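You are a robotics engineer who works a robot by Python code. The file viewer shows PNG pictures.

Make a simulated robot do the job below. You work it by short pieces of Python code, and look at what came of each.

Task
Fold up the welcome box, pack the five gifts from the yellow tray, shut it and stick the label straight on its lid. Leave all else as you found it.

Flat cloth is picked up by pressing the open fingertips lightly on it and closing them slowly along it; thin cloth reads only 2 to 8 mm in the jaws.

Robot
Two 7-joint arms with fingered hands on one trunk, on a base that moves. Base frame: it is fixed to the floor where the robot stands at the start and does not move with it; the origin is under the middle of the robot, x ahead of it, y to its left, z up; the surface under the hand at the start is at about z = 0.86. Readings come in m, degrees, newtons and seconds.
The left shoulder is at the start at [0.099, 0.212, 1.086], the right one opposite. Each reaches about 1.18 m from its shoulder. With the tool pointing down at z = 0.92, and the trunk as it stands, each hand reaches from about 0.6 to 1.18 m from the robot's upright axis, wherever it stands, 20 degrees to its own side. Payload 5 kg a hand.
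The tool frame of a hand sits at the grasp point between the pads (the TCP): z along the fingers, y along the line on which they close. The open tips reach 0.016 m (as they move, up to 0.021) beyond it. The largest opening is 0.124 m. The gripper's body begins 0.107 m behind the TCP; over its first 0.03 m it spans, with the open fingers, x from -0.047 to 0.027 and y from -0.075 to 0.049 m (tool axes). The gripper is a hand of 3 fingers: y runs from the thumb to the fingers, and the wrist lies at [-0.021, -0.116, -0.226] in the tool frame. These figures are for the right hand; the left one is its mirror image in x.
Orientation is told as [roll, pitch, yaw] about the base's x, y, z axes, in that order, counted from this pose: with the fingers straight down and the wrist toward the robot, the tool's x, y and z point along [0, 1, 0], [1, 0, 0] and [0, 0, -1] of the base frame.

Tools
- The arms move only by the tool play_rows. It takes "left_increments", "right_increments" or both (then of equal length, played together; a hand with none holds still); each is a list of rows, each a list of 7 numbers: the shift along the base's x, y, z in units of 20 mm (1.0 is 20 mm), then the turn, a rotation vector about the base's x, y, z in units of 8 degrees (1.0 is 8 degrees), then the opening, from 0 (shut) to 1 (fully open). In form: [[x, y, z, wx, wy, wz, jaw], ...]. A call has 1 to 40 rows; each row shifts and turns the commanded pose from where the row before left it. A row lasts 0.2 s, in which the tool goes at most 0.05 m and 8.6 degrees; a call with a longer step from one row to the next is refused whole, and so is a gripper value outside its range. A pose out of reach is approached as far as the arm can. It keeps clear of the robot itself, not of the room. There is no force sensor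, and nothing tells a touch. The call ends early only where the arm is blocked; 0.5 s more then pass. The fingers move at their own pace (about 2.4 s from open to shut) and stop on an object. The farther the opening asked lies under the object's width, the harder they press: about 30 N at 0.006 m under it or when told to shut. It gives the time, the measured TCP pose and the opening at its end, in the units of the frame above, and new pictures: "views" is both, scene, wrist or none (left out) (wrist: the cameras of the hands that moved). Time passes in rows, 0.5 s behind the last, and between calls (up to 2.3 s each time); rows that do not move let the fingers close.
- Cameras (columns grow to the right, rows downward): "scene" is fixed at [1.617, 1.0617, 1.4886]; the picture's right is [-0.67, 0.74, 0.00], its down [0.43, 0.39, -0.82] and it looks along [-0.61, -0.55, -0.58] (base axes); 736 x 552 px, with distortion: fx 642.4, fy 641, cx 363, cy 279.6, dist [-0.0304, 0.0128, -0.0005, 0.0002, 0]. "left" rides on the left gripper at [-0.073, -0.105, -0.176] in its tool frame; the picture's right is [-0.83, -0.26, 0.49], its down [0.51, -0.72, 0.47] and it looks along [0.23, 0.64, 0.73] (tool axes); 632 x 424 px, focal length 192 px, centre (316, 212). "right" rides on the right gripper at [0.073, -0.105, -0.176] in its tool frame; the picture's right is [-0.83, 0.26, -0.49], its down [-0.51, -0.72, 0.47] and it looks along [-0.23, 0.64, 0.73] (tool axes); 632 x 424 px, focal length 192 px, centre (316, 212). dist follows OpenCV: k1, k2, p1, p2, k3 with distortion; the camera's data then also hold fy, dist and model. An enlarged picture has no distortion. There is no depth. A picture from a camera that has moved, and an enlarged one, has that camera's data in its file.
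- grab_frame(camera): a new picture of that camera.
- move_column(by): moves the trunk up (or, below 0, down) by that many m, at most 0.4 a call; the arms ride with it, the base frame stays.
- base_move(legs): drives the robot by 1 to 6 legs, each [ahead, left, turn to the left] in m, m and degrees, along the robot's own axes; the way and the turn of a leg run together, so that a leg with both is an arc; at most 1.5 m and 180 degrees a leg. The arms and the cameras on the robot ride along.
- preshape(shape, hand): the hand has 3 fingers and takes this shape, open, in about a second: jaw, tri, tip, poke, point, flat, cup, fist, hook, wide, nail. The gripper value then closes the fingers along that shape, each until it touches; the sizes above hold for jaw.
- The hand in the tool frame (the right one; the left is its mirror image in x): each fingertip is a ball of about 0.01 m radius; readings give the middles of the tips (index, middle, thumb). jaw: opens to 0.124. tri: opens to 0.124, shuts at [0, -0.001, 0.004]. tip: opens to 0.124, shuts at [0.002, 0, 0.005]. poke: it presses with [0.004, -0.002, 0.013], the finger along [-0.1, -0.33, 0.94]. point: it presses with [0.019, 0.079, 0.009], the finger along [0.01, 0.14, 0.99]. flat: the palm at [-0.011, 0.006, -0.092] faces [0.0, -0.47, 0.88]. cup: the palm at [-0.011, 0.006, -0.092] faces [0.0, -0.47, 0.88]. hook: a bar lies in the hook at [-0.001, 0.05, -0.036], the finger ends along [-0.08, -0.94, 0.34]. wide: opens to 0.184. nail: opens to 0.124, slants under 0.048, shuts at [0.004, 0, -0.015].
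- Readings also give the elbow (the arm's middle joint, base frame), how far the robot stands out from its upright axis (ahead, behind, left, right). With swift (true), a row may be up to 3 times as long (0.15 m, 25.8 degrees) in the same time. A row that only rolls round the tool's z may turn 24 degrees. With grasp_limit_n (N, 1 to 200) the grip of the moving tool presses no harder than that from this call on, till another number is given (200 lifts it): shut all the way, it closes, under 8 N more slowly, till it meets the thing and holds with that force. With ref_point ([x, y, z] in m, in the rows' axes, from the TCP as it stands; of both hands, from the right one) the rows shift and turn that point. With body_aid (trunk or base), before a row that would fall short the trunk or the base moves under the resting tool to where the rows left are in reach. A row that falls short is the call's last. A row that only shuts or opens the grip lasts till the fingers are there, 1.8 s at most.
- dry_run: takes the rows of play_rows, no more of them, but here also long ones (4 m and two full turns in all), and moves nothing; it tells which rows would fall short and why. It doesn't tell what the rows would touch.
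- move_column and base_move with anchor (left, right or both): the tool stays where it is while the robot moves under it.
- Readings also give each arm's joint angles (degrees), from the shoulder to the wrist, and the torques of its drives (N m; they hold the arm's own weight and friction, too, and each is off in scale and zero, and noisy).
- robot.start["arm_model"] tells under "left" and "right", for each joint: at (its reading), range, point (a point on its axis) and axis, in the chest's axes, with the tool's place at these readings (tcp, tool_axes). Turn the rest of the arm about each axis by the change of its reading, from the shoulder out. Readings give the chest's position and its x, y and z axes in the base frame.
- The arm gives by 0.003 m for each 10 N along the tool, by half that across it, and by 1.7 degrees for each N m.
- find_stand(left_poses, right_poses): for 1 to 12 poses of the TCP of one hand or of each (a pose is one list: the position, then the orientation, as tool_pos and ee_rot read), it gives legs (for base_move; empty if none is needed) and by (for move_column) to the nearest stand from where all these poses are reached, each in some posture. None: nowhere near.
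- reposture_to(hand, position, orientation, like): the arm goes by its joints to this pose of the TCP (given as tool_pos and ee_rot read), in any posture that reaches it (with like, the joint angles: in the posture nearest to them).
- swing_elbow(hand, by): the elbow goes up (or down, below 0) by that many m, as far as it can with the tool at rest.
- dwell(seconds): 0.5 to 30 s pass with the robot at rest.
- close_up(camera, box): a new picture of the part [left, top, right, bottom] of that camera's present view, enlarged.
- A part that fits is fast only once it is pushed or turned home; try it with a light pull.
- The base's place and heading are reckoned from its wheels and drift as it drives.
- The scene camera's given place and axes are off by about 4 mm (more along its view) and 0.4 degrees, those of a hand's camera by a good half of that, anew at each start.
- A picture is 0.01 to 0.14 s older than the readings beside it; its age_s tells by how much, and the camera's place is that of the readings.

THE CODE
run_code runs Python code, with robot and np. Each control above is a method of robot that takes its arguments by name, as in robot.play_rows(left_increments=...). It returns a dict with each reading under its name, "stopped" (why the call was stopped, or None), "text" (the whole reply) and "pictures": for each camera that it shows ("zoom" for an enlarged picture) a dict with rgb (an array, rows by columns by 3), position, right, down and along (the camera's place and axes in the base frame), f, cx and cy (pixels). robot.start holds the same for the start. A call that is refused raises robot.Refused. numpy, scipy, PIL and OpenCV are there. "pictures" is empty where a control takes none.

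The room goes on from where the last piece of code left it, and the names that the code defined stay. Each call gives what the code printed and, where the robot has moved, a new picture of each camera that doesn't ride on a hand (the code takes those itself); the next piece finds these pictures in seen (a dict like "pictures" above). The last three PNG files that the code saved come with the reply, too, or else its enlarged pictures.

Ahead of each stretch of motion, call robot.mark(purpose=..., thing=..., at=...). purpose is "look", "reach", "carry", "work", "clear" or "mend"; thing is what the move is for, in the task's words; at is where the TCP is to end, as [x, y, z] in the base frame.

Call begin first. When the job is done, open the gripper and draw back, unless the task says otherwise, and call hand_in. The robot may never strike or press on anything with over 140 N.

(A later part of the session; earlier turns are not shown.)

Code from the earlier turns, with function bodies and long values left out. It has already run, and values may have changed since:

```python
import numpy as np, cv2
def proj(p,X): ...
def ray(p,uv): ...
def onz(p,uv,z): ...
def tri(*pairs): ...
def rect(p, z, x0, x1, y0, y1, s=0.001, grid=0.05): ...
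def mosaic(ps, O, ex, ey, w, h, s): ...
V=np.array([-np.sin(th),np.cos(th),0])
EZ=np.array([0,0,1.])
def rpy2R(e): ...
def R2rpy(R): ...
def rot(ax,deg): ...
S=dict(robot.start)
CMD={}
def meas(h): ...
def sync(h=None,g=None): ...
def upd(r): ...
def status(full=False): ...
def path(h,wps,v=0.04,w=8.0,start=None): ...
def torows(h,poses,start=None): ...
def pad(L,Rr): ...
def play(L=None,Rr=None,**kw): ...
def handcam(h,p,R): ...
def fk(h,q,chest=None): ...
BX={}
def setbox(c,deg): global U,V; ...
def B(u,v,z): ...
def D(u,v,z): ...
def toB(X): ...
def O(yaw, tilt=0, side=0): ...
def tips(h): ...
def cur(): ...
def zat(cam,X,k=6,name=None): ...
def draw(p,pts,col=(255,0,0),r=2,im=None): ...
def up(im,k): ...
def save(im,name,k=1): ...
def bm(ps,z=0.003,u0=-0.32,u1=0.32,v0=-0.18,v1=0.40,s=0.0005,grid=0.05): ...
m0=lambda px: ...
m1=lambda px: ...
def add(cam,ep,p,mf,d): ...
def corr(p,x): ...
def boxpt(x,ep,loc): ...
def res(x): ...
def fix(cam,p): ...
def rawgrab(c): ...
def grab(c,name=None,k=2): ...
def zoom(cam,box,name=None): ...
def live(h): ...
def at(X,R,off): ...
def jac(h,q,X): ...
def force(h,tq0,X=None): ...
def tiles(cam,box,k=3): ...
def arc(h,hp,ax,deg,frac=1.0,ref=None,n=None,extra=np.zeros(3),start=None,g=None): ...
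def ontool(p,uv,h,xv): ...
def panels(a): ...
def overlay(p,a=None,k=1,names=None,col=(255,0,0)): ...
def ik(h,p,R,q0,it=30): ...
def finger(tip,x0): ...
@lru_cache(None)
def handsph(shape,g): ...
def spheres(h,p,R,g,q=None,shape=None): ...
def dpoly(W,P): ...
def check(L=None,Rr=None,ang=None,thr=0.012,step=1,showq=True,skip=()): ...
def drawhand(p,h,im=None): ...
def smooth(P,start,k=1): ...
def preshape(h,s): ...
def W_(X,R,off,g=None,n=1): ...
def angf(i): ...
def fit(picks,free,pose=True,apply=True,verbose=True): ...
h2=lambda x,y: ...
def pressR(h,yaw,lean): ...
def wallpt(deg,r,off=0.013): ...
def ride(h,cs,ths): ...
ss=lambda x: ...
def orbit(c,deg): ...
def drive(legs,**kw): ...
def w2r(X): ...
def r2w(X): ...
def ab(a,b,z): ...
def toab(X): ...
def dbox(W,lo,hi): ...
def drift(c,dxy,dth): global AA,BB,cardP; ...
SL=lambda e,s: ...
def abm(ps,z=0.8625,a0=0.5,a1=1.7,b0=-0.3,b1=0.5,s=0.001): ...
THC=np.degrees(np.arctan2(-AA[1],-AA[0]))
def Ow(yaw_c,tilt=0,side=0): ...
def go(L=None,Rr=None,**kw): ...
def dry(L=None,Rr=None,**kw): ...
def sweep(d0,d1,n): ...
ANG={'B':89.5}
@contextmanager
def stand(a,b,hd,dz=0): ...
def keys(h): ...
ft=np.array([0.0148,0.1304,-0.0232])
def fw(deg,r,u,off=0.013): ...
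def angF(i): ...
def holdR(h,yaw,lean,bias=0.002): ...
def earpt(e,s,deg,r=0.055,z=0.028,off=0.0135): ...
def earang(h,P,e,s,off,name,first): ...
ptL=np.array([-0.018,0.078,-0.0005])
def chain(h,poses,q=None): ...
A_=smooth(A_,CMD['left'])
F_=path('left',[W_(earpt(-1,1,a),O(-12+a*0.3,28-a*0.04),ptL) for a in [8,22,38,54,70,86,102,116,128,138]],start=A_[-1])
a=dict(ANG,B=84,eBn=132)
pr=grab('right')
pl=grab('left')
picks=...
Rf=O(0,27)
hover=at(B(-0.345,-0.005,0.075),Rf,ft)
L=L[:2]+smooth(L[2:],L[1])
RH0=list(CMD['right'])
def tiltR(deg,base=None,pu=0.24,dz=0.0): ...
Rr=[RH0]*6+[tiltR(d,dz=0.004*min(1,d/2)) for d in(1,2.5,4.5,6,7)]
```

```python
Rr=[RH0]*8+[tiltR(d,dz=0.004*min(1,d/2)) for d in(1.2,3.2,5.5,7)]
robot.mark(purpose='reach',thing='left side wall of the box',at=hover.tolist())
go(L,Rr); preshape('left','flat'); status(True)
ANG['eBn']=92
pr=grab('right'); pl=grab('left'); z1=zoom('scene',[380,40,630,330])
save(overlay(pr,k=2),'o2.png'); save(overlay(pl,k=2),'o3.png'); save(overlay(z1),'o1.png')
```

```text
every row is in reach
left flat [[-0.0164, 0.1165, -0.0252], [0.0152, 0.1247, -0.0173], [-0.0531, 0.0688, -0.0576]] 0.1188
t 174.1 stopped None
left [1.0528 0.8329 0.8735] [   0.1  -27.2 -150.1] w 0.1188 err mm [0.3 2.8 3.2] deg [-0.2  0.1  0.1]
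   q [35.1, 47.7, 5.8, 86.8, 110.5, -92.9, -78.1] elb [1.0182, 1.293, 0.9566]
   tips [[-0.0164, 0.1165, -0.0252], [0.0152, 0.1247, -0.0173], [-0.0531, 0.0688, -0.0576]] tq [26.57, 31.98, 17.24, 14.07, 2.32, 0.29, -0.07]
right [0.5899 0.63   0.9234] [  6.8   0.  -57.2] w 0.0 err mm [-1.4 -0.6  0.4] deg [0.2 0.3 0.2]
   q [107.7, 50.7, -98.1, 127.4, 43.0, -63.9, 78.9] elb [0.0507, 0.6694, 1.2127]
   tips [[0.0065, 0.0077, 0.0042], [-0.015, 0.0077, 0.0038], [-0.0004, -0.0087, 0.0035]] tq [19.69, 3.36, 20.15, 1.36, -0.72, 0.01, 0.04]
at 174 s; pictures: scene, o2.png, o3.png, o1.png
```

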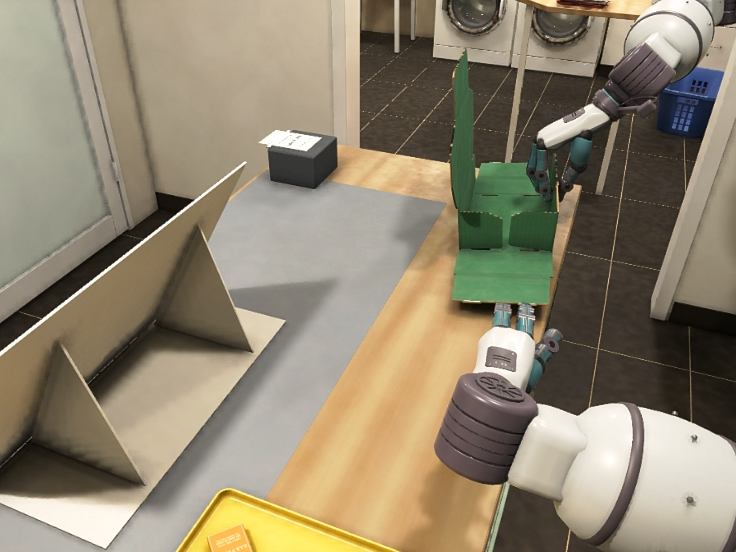

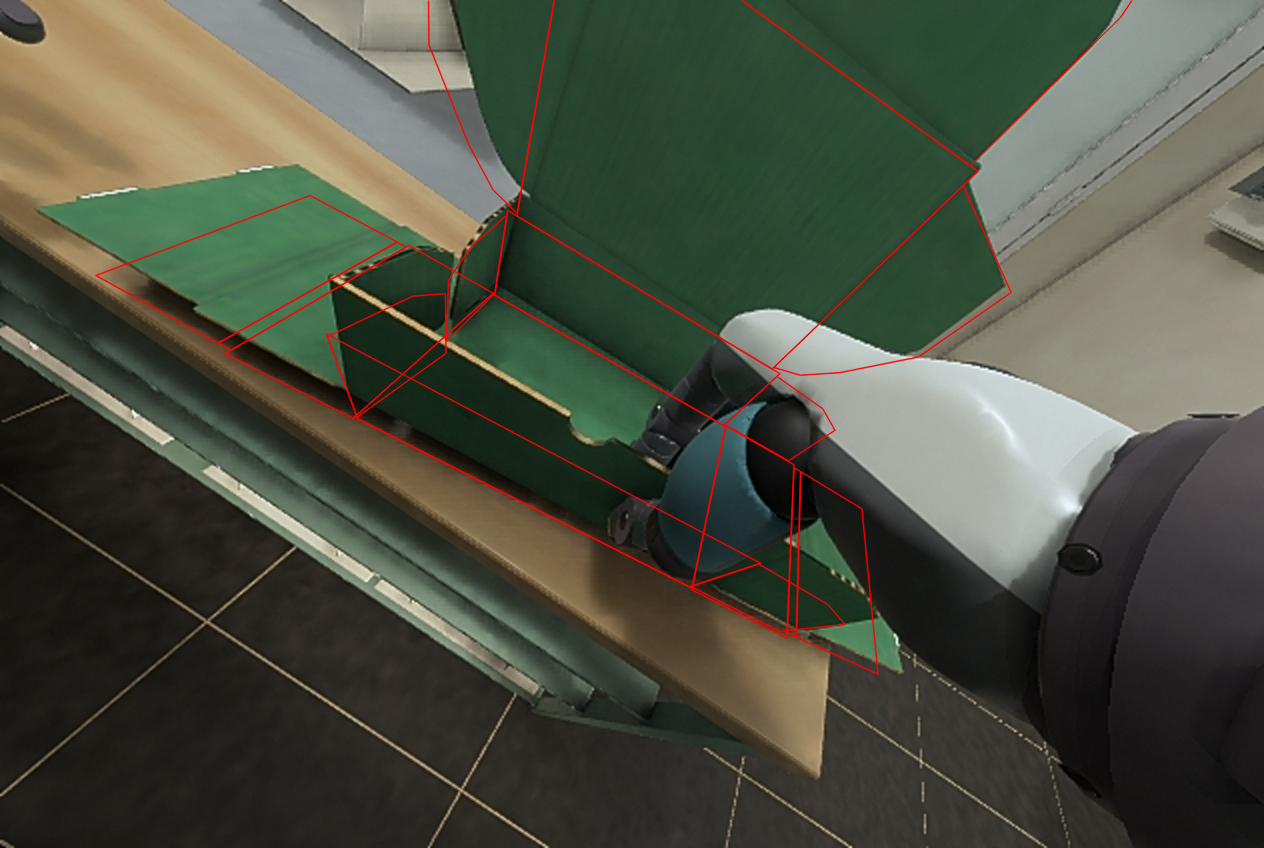

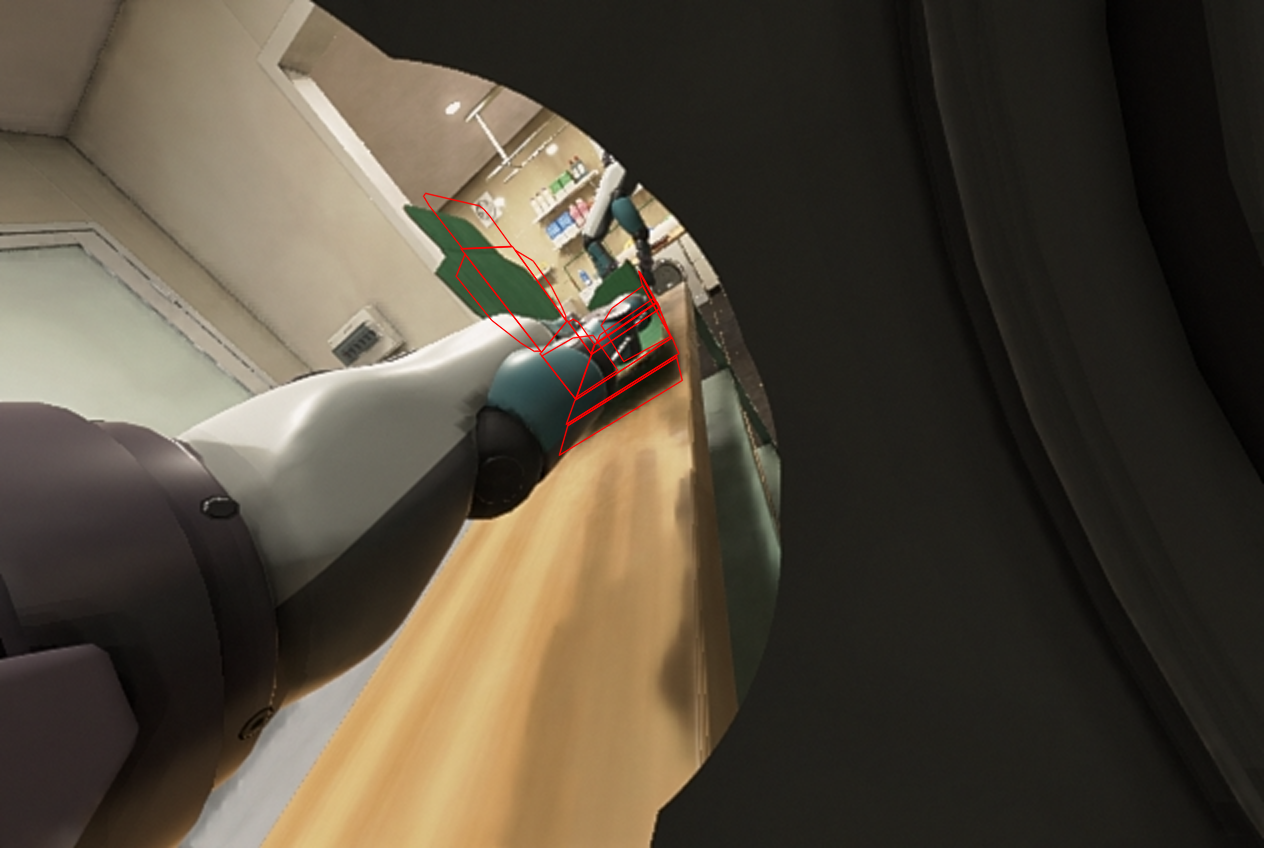

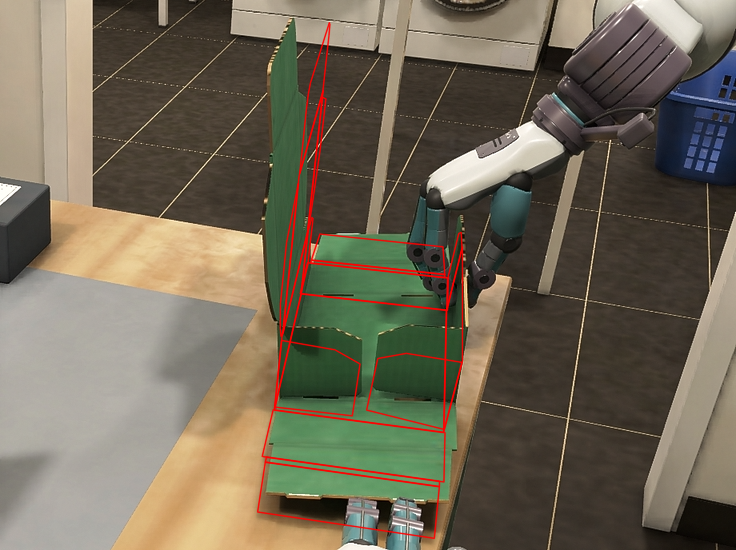

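```python
for nm,a,b in[('front',(450,501),(37,210)),('back',(264,493),(297,164)),('Ftop',(466,328),(331,277)),('earF',(378,331),(454,254))]:
    r=tri((z1,np.array(a,float)),(pr,h2(*b))); X=r[0] if isinstance(r,tuple) else r
    print(nm,toB(X).round(4),r[1] if isinstance(r,tuple) else '')
print(toB(tips('left')).round(4))
```

```text
front [-0.2822 -0.0773  0.0432] [0.0023, 0.0023]
back [-0.2848  0.0696  0.0263] [0.0014, 0.0014]
Ftop [-0.115  -0.0791  0.111 ] [0.0019, 0.0019]
earF [-0.1068 -0.006   0.0926] [0.0005, 0.0005]
[[-0.3602 -0.0385  0.0889]
 [-0.3493 -0.0068  0.0857]
 [-0.4174 -0.0752  0.0959]]
at 174 s; pictures: none, as the robot has not moved
```

```python
sync('left'); CMD['left'][2]=1.0
fo=np.array([0.015,0.1275,-0.020])
def sidept(e,al,r,v=0.0,off=0.012):
    t=np.radians(al); return B(e*(0.1215+r*np.cos(t)+off*np.sin(t)),v,0.003+r*np.sin(t)-off*np.cos(t))
def rimpt(e,ph,r,v=0.0,off=0.0155):
    t=np.radians(ph); return B(e*(0.1175-r*np.sin(t)+off*np.cos(t)),v,0.083+r*np.cos(t)+off*np.sin(t))
Rf=O(0,26)
L=path('left',[W_(B(-0.322,-0.006,0.035),Rf,fo,n=2),W_(B(-0.302,-0.006,0.0175),Rf,fo,n=1),W_(B(-0.262,-0.004,0.0185),Rf,fo,n=2),
  W_(sidept(-1,16,0.128,0.0),Rf,fo,n=2),W_(sidept(-1,26,0.122,0.004),Rf,fo,n=2),W_(sidept(-1,38,0.116,0.008),Rf,fo,n=1),W_(sidept(-1,50,0.112,0.012),Rf,fo,n=1),W_(sidept(-1,58,0.11,0.012),Rf,fo,n=1)])
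Rr=[tiltR(d,dz=0.004) for d in(8,9,9,9,8)]+[tiltR(5.5,dz=0.004),tiltR(2.5,dz=0.004),tiltR(0.5,dz=0.002),tiltR(0,dz=-0.001)]
check(L,Rr,skip=['F','In','Rn','Sn'],thr=0.008)
robot.mark(purpose='work',thing='left side wall of the box',at=L[-1][0].tolist())
go(L,Rr); status(True); print(toB(tips('left')).round(4))
ANG['Sn']=56
pr=grab('right'); pl=grab('left'); z1=zoom('scene',[380,40,630,330])
save(overlay(pr,k=2),'o2.png'); save(overlay(pl,k=2),'o3.png'); save(overlay(z1,k=2),'o1.png')
```

```text
('left', 'table') rows 2-6 min -7 mm at 2 th0 ['th0']
left 12 q [ 41.  39.  -3.  96. 101. -85. -67.] elbowB [-0.5904 -0.4003  0.055 ]
right 12 q [ 106.   46. -100.  126.   38.  -71.   80.] elbowB [ 0.4751 -0.3496  0.3409]
every row is in reach
t 177.2 stopped None
left [0.9267 0.7382 0.8738] [  -0.3  -25.9 -150.3] w 0.0 err mm [ 0.1 -0.2 -2.5] deg [ 0.3  0.  -0.3]
   q [41.9, 39.9, -4.7, 95.0, 101.2, -84.9, -67.1] elb [0.9855, 1.2282, 0.9178]
   tips [[-0.0159, 0.1189, -0.0295], [0.0153, 0.1299, -0.0237], [-0.0505, 0.0693, -0.0575]] tq [29.93, 23.43, 16.11, 15.32, 2.52, 0.82, -0.03]
right [0.5964 0.6328 0.8979] [ -0.1  -0.1 -57.3] w 0.0 err mm [-0.3 -0.9  3.7] deg [-0.1  0.   0.1]
   q [107.8, 46.1, -101.1, 126.5, 38.8, -70.4, 80.3] elb [0.0857, 0.6525, 1.2098]
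   tips [[0.0085, 0.0086, 0.0041], [-0.015, 0.0077, 0.0038], [0.0013, -0.0091, 0.0036]] tq [16.77, 1.89, 12.89, 2.81, 0.33, -0.08, -0.26]
[[-0.2018 -0.0188  0.0921]
 [-0.1892  0.0124  0.0916]
 [-0.2588 -0.0531  0.0958]]
at 177 s; pictures: scene, o2.png, o3.png, o1.png
```

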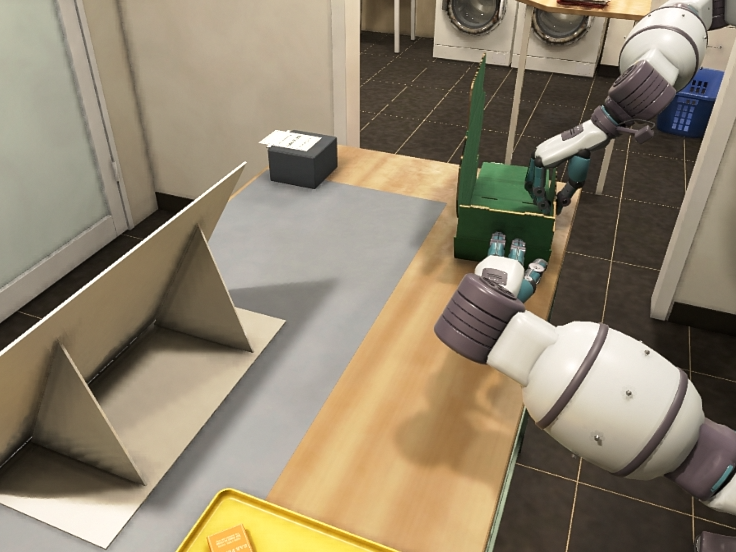

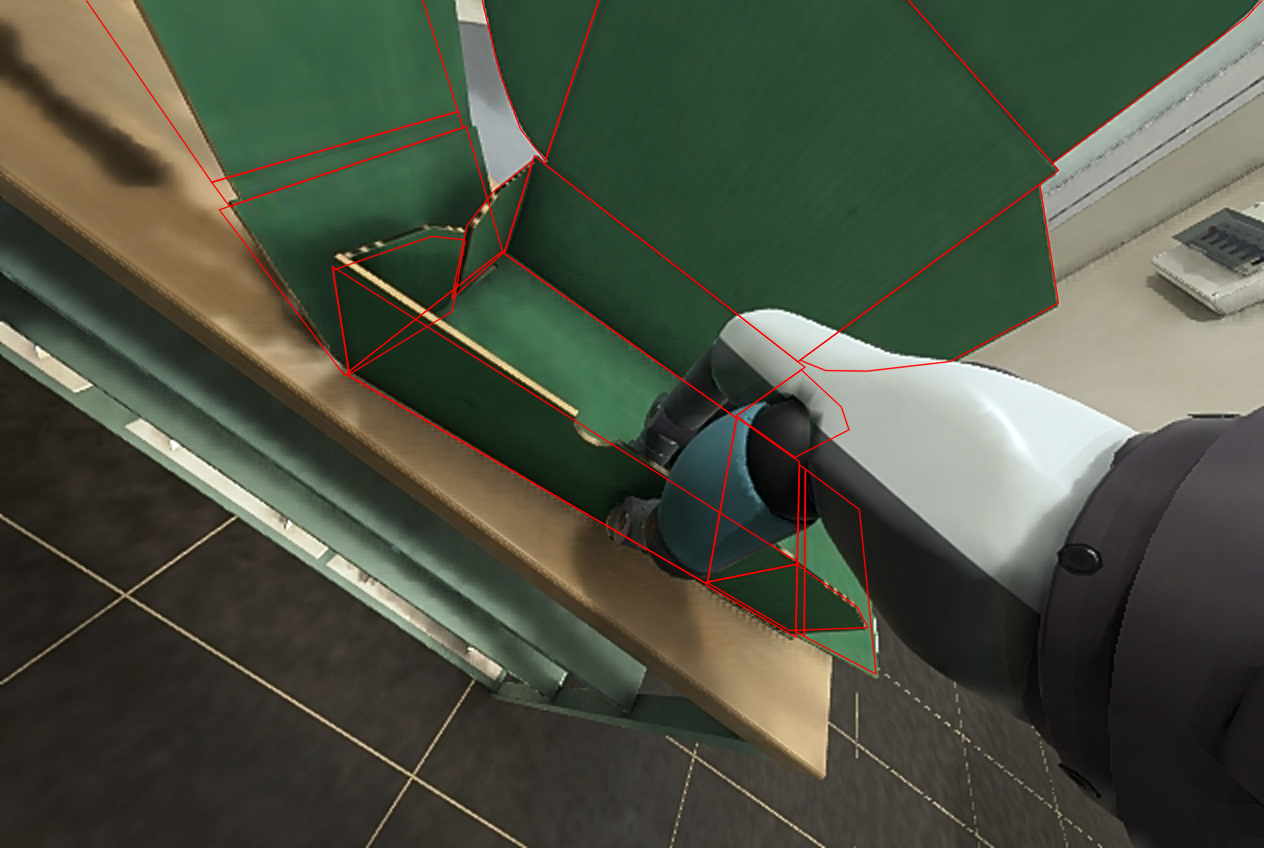

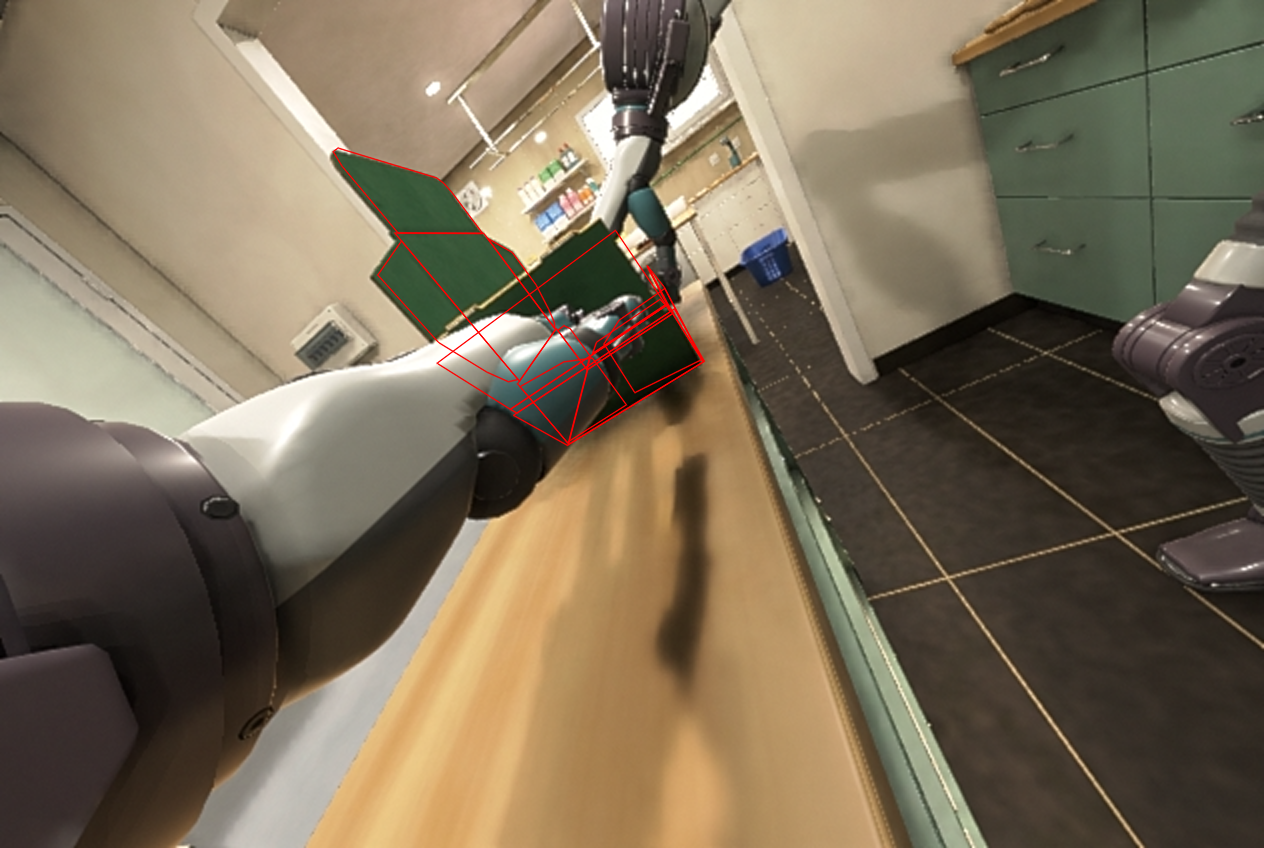

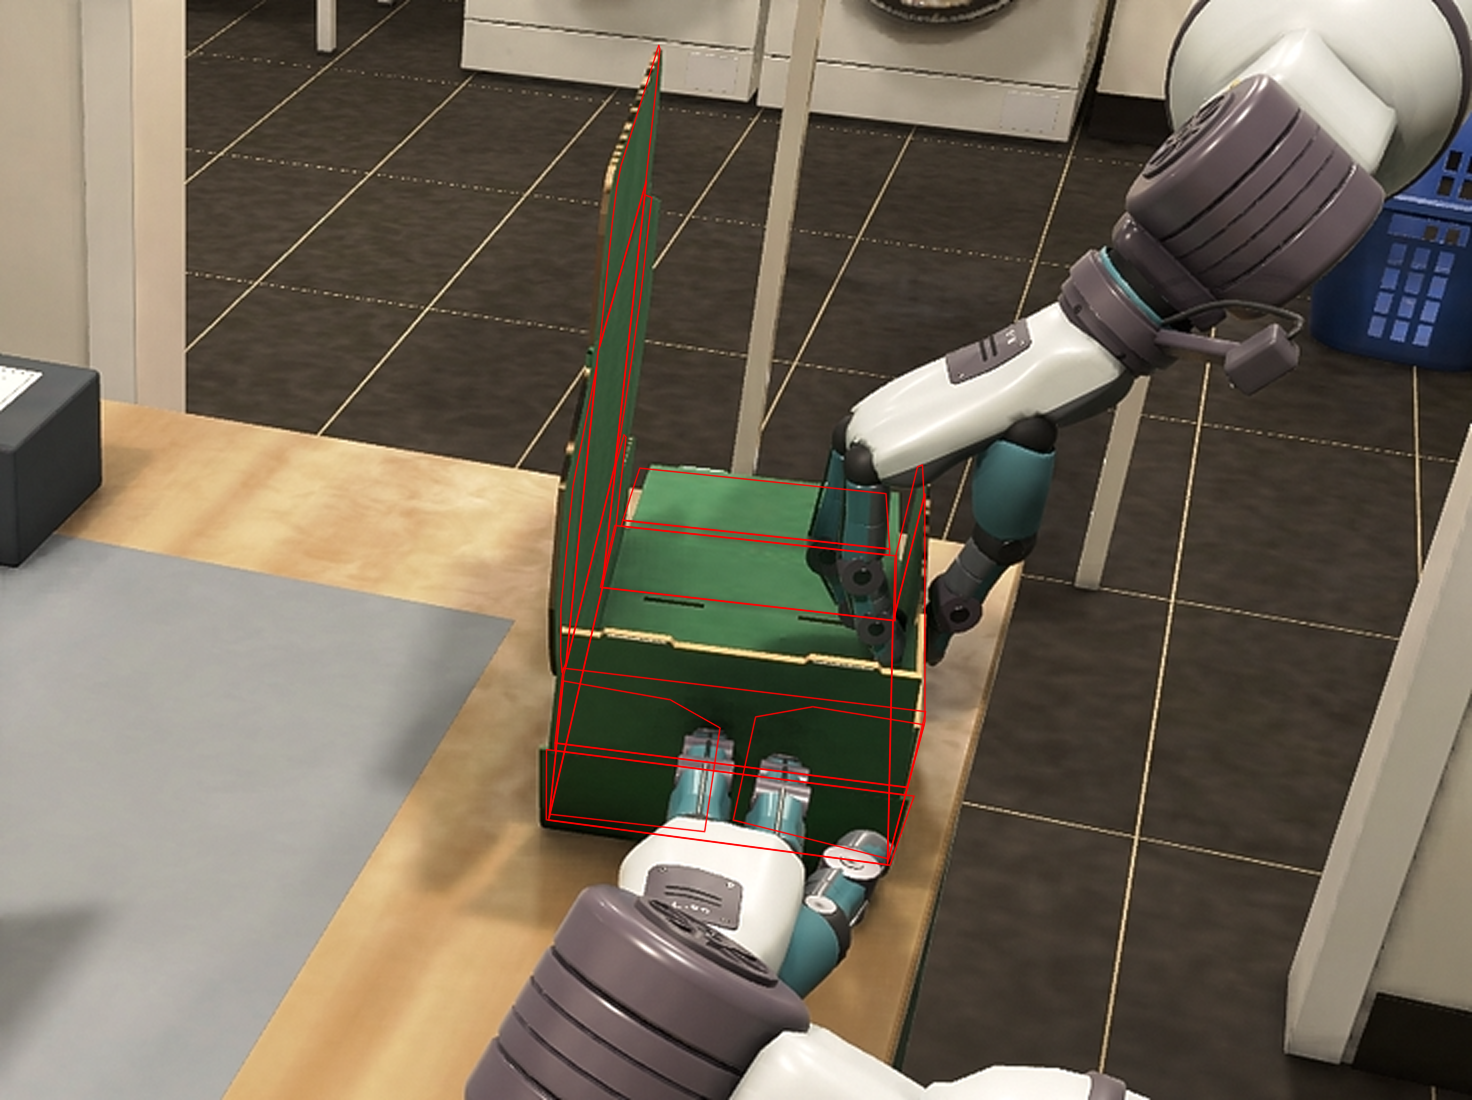

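```python
zs=zat('scene',B(-0.17,0.076,0.13),9,'z1.png')
zr=zoom('right',[190,0,330,130],'z2.png')
zl=zoom('left',[170,110,290,200],'z3.png')
```

```text
at 177 s; pictures: z1.png, z2.png, z3.png
```

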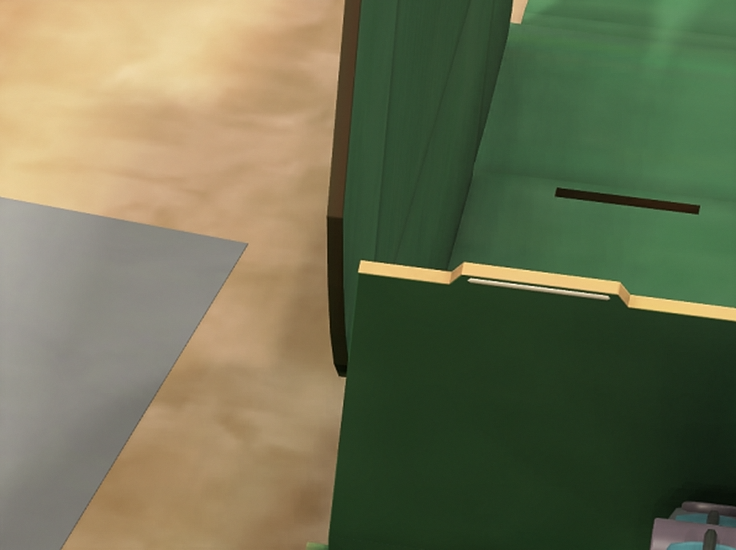

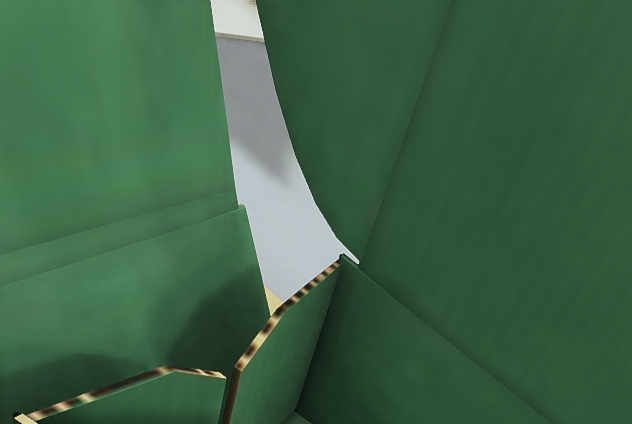

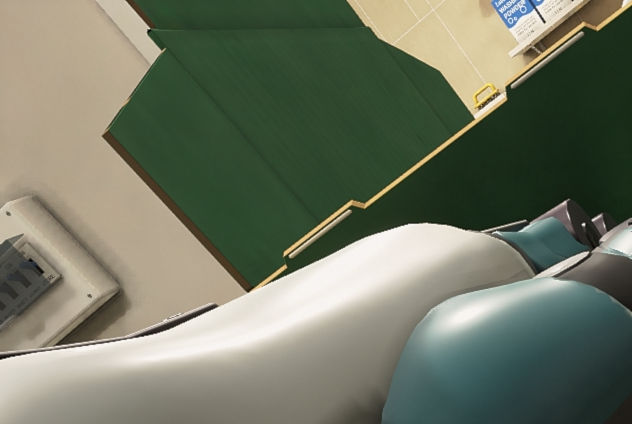

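```python
fo=np.array([0.0153,0.1299,-0.0237])
L=path('left',[W_(sidept(-1,69,0.11,0.012),O(0,26),fo),W_(sidept(-1,80,0.113,0.012),O(0,26),fo),W_(rimpt(-1,2,0.04,0.012),O(0,25),fo),W_(rimpt(-1,25,0.041,0.012),O(0,23),fo),W_(rimpt(-1,48,0.042,0.012),O(0,20),fo),W_(rimpt(-1,68,0.043,0.012),O(0,17),fo)])
check(L,None,skip=['F','In','Rn','Sn'],thr=0.008)
tqL=np.array(S['left_joint torques'])
go(L); status(True); print(toB(tips('left')).round(4))
ANG.update(Sn=88,Rn=34,In=34)
pr=grab('right'); pl=grab('left'); z1=zoom('scene',[420,130,600,300])
save(overlay(pr,k=2),'o2.png'); save(overlay(pl,k=2),'o3.png'); save(overlay(z1,k=2,names=['base','Sn','In','Rn','F','B']),'o1.png')
```

```text
left 6 q [ 50.  36. -13. 103.  89. -85. -52.] elbowB [-0.5546 -0.3489  0.0609]
every row is in reach
t 179.0 stopped None
left [0.8433 0.6913 0.9109] [  -0.4  -17.3 -150. ] w 0.0 err mm [-0.7 -0.  -2.1] deg [0.2 0.5 0. ]
   q [49.9, 37.5, -14.5, 103.1, 90.1, -82.9, -51.6] elb [0.9861, 1.1716, 0.9283]
   tips [[-0.0159, 0.1189, -0.0295], [0.0143, 0.1325, -0.0251], [-0.0505, 0.0693, -0.0575]] tq [31.86, 17.95, 15.0, 14.89, 1.78, 0.69, -0.05]
right [0.596  0.6329 0.8979] [ -0.1   0.1 -57.6] w 0.0 err mm [-0.7 -0.8  3.7] deg [ 0.   0.1 -0.2]
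   q [107.8, 45.9, -101.1, 126.5, 38.9, -70.7, 80.5] elb [0.0853, 0.6554, 1.2105]
   tips [[0.0135, 0.0081, 0.005], [-0.0159, 0.0068, 0.0044], [0.0013, -0.0091, 0.0036]] tq [17.21, 3.13, 14.75, 0.25, -0.61, -0.38, -0.17]
[[-0.0953 -0.0191  0.1143]
 [-0.0811  0.0111  0.114 ]
 [-0.151  -0.0536  0.1265]]
at 179 s; pictures: scene, o2.png, o3.png, o1.png
```

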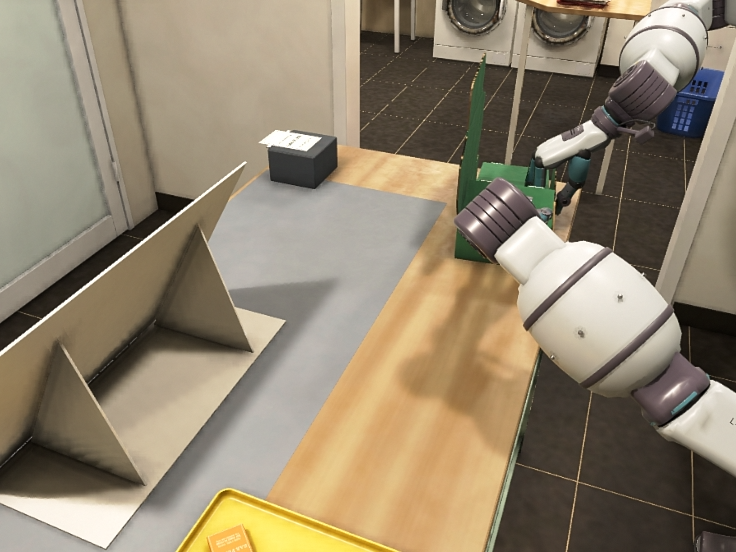

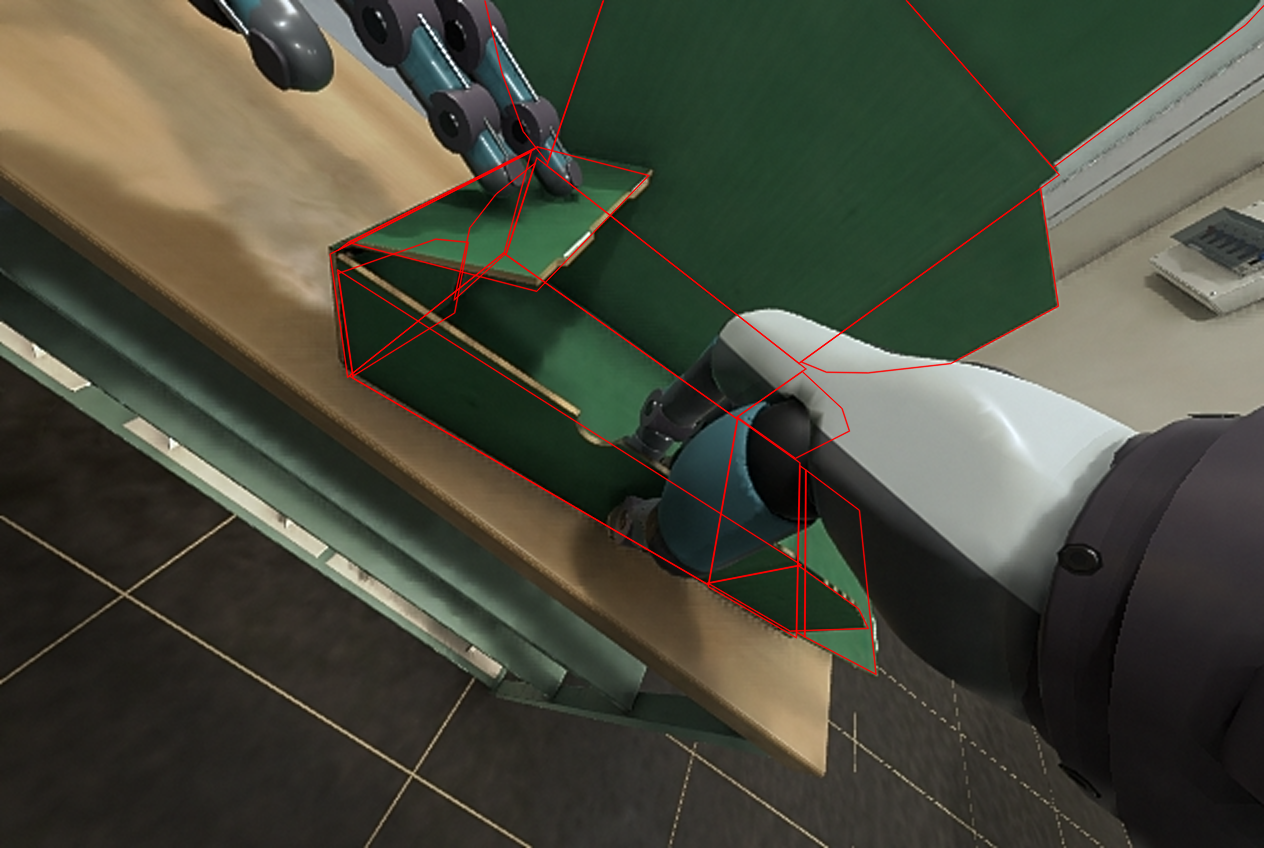

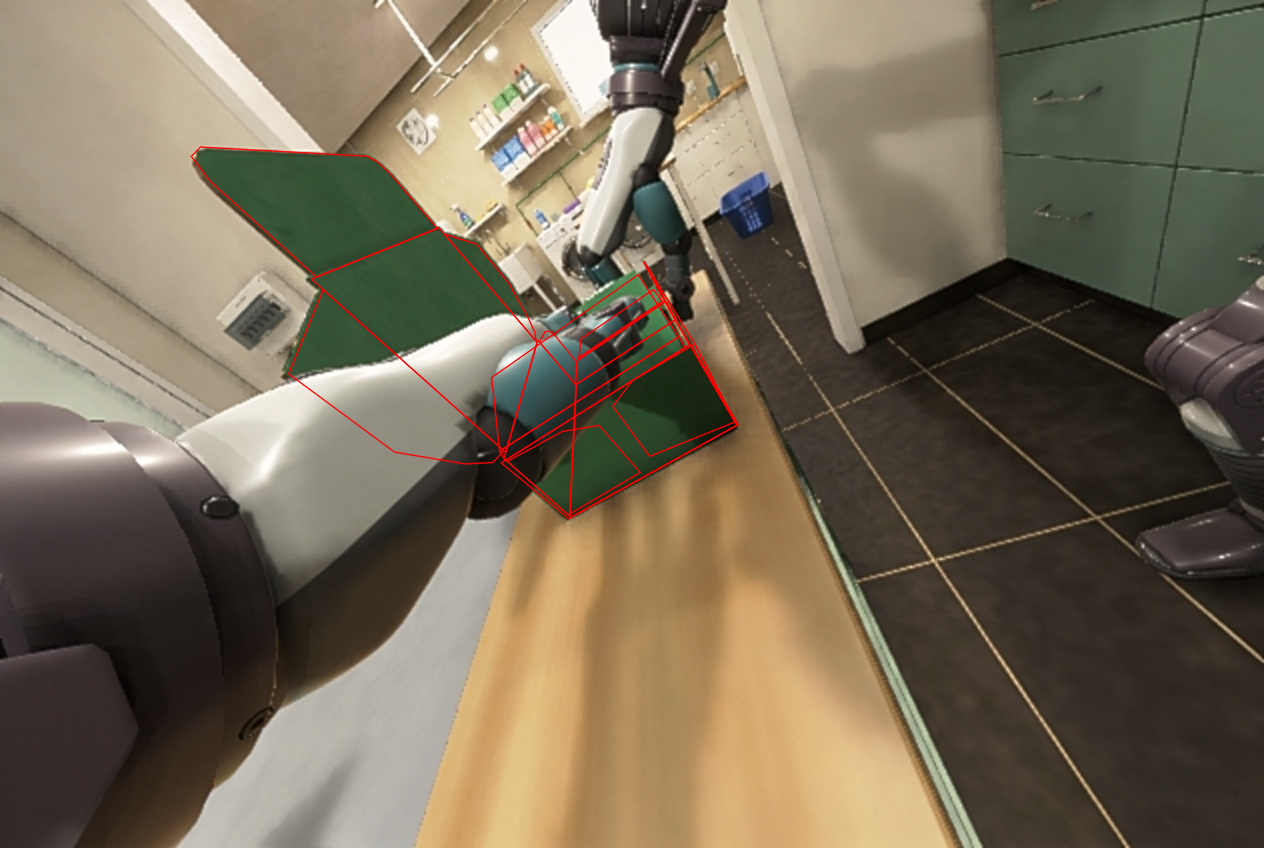

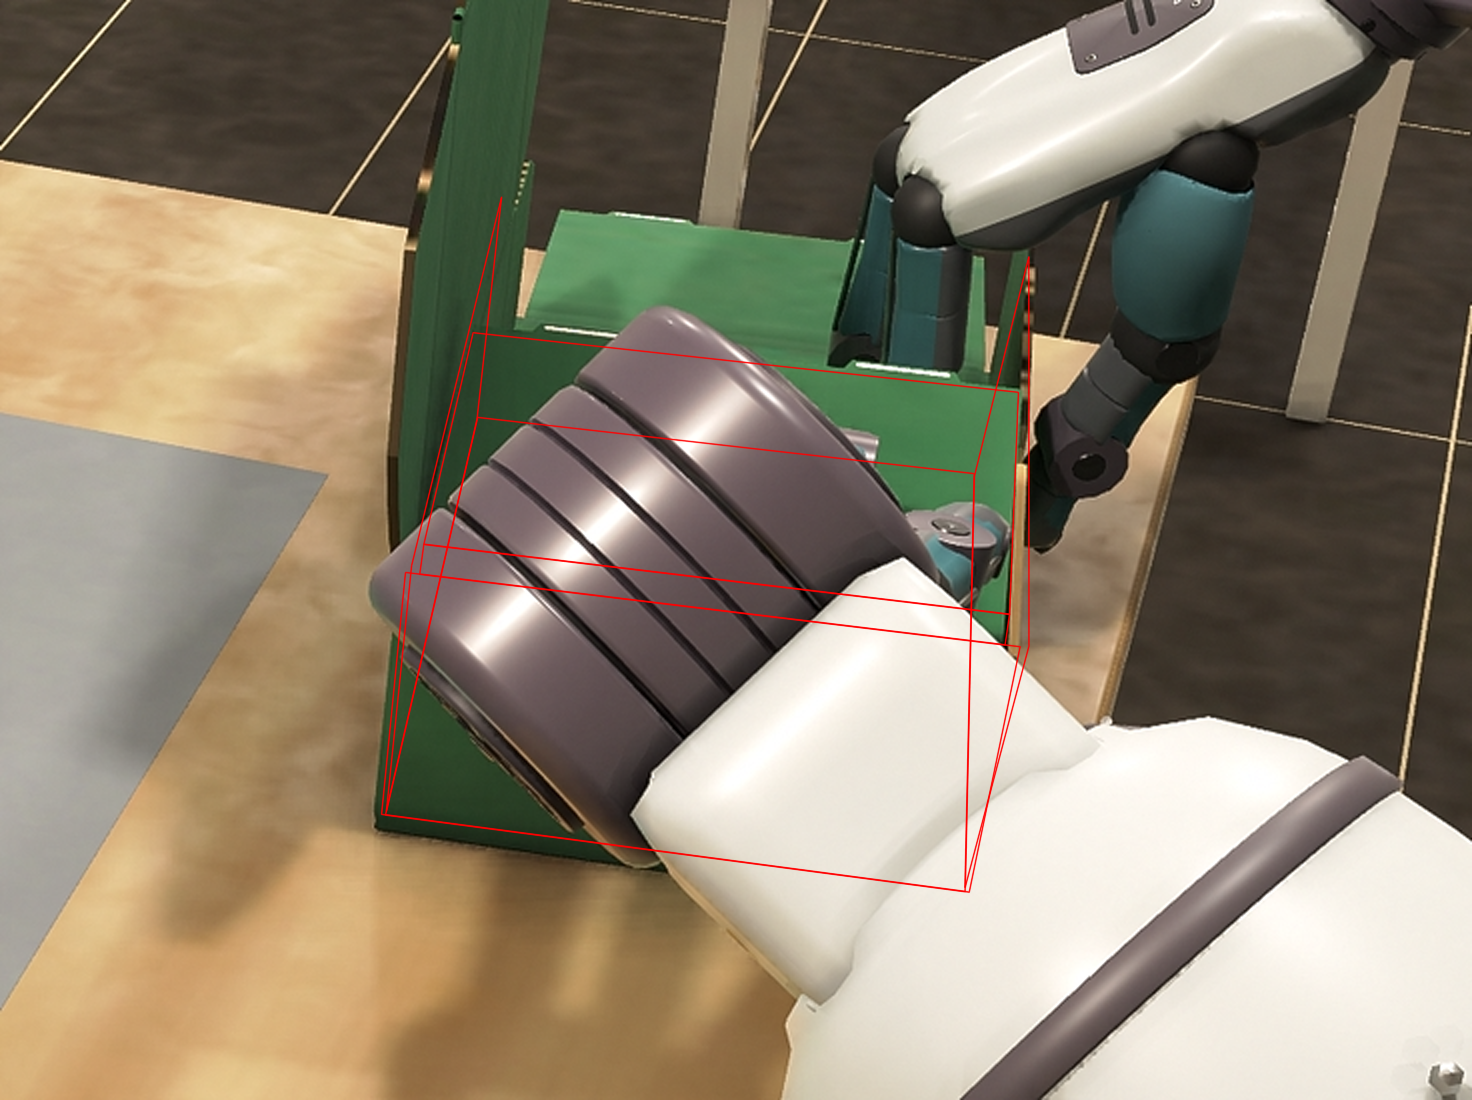

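```python
def jw(g): return np.array([0,0.0105+0.0615*g,0.004])
T0=O(0,35); pre=at(B(-0.197,-0.003,0.125),T0,jw(1))
L=path('left',[W_(B(-0.115,0.012,0.14),O(0,22),fo),W_(B(-0.15,0.012,0.168),O(0,29),fo),(pre,T0,None,1)])
print(toB(pre+T0@fo))
check(L,None,ang=dict(ANG,Sn=62,Rn=22,In=22),skip=['F'],thr=0.008)
robot.mark(purpose='reach',thing='inner panel of the left side wall',at=pre.tolist())
go(L); preshape('left','jaw'); status(); print(toB(tips('left')).round(4))
ANG.update(Sn=62,Rn=22,In=22)
pr=grab('right'); pl=grab('left')
save(overlay(pr,k=2,names=['base','Sn','In','Rn','F','B']),'o2.png'); save(overlay(pl,k=2,names=['base','Sn','In','Rn','F','B']),'o3.png')
```

```text
[-0.1655  0.0123  0.1809]
('left', 'In') rows 0-0 min -5 mm at 0 mid2 ['mid2']
left 3 q [ 44.  40.  -4.  98. 109. -81. -63.] elbowB [-0.5914 -0.3876  0.0651]
every row is in reach
left jaw [[-0.0079, 0.0731, 0.0038], [0.0154, 0.077, 0.0052], [-0.0084, -0.0626, 0.005]] 0.1179
t 181.2 stopped None
left [0.8931 0.7183 0.9458] [  -0.2  -34.9 -150. ] w 0.1179 err mm [-1.  -1.4 -1.4] deg [ 0.2 -0.   0. ]
   q [43.7, 37.4, -2.0, 98.3, 106.6, -83.3, -62.1] elb [0.9767, 1.2081, 0.9134]
right [0.5968 0.6333 0.8975] [ -0.1   0.1 -57.2] w 0.0 err mm [ 0.1 -0.4  3.3] deg [0.  0.1 0.2]
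   q [107.8, 46.0, -101.1, 126.5, 39.0, -70.4, 80.3] elb [0.0853, 0.6554, 1.2105]
[[-0.1946 -0.01    0.1243]
 [-0.1906  0.0133  0.1253]
 [-0.3052 -0.0108  0.0457]]
at 181 s; pictures: scene, o2.png, o3.png
```

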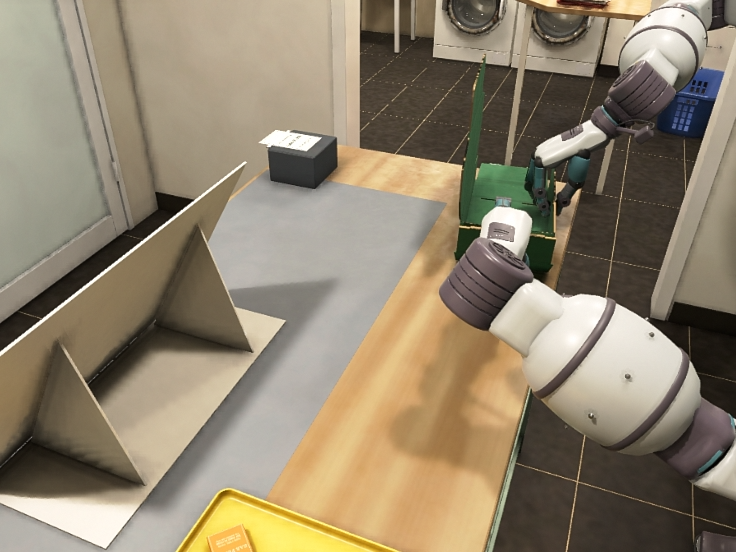

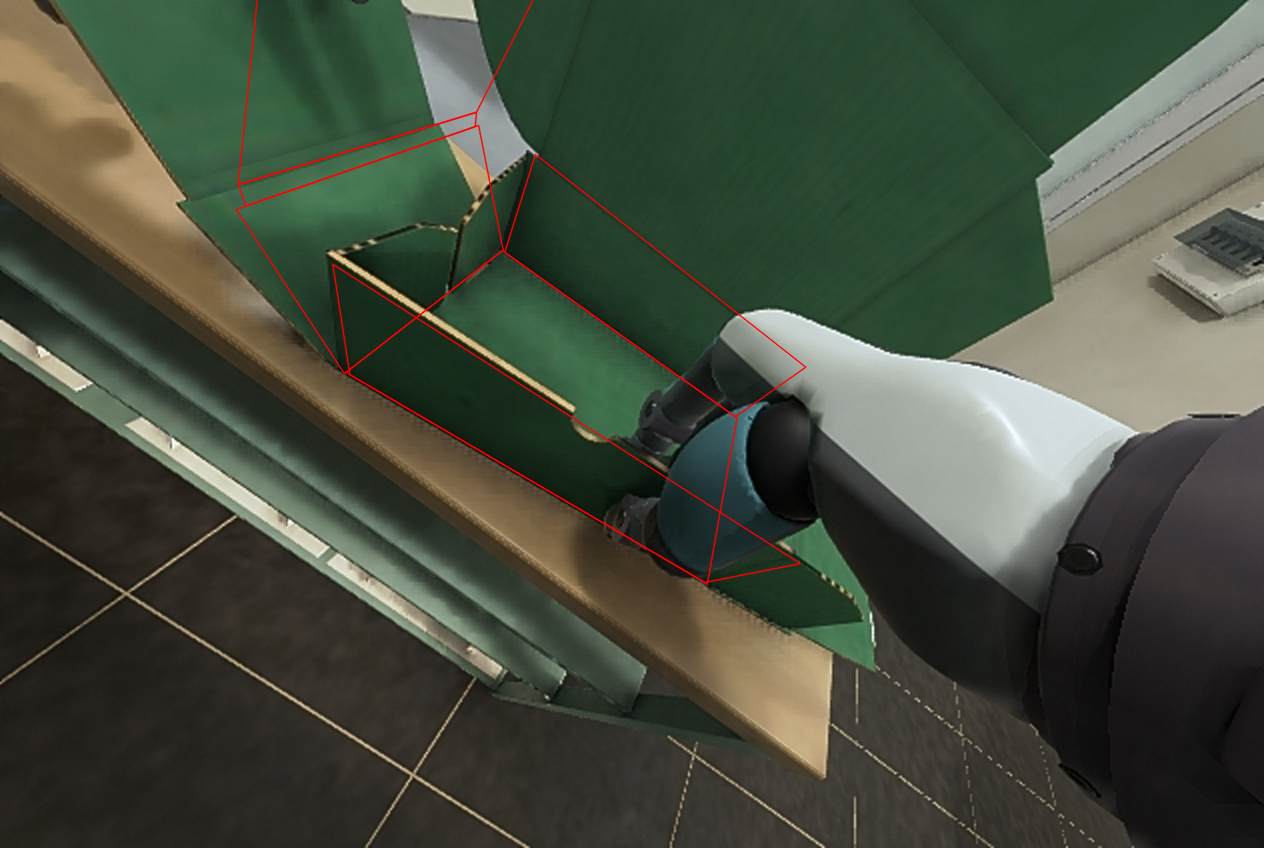

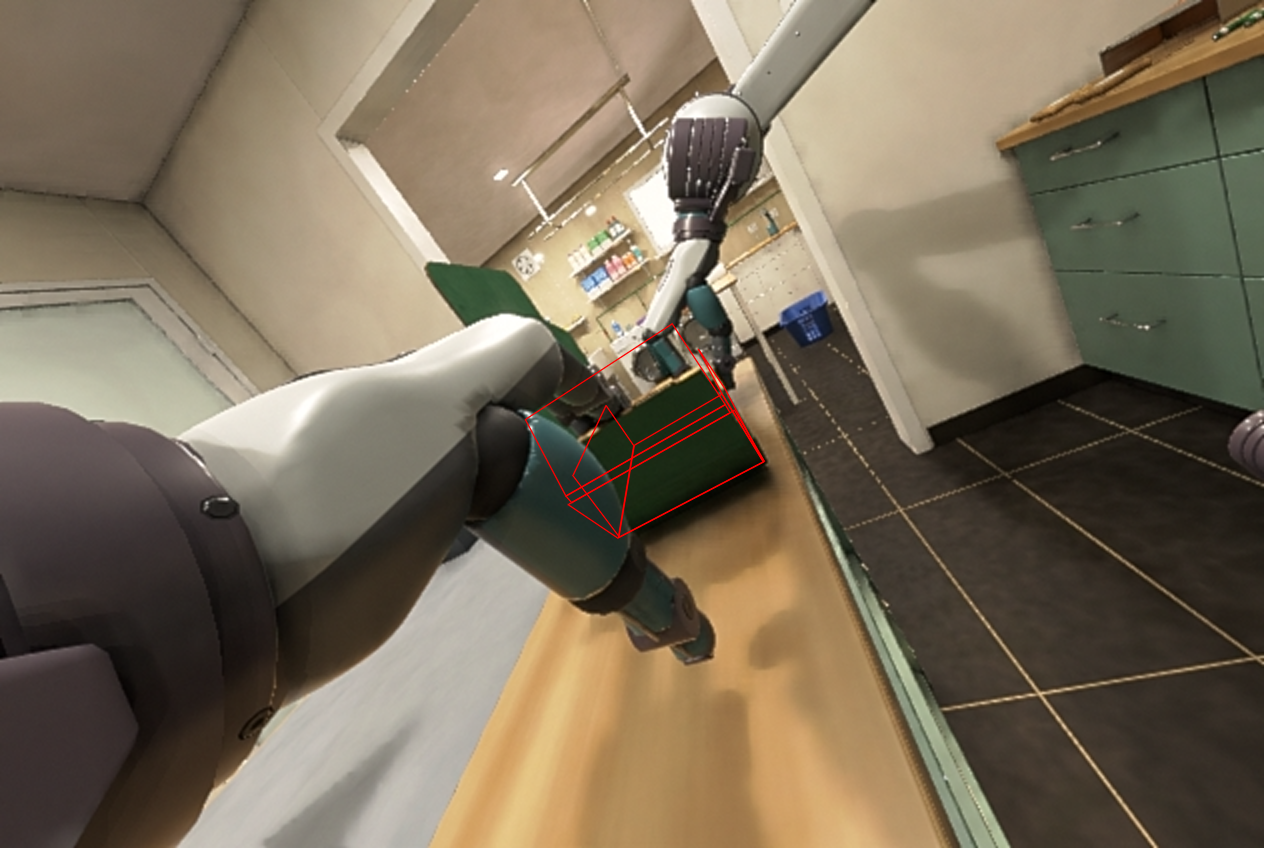

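```python
zl=zoom('left',[270,160,410,290],'z3.png')
picks=[(pr,'Sn',1,h2(178,204)),(pr,'Sn',2,h2(447,139)),(pl,'In',1,h2(699,364)),(pl,'Sn',0,h2(764,463)),(pr,'F',3,h2(329,254)),(pr,'If',1,h2(874,669)),(pr,'df',4,h2(1053,299)),(pl,'F',3,h2(727,390))]
ANG.update(Sn=45,Rn=5,In=5)
fit(picks,['Sn','In','F','B'],apply=False)
z1=zoom('scene',[420,130,600,300]); save(overlay(z1,k=2,names=['base','Sn','In','Rn','F','B']),'o1.png')
```

```text
dxy,dth [1.1 0.4 0.1] {'Sn': 41.4, 'In': 21.2, 'F': 87.2, 'B': 88.7} res mm [ 3.   2.2 -4.3 -7.4 -1.9  1.1  0.3 -1.5  0.2  3.   0.2  2.5  1.  -0.9 -2.  -1.2]
at 184 s; pictures: z3.png, o1.png
```

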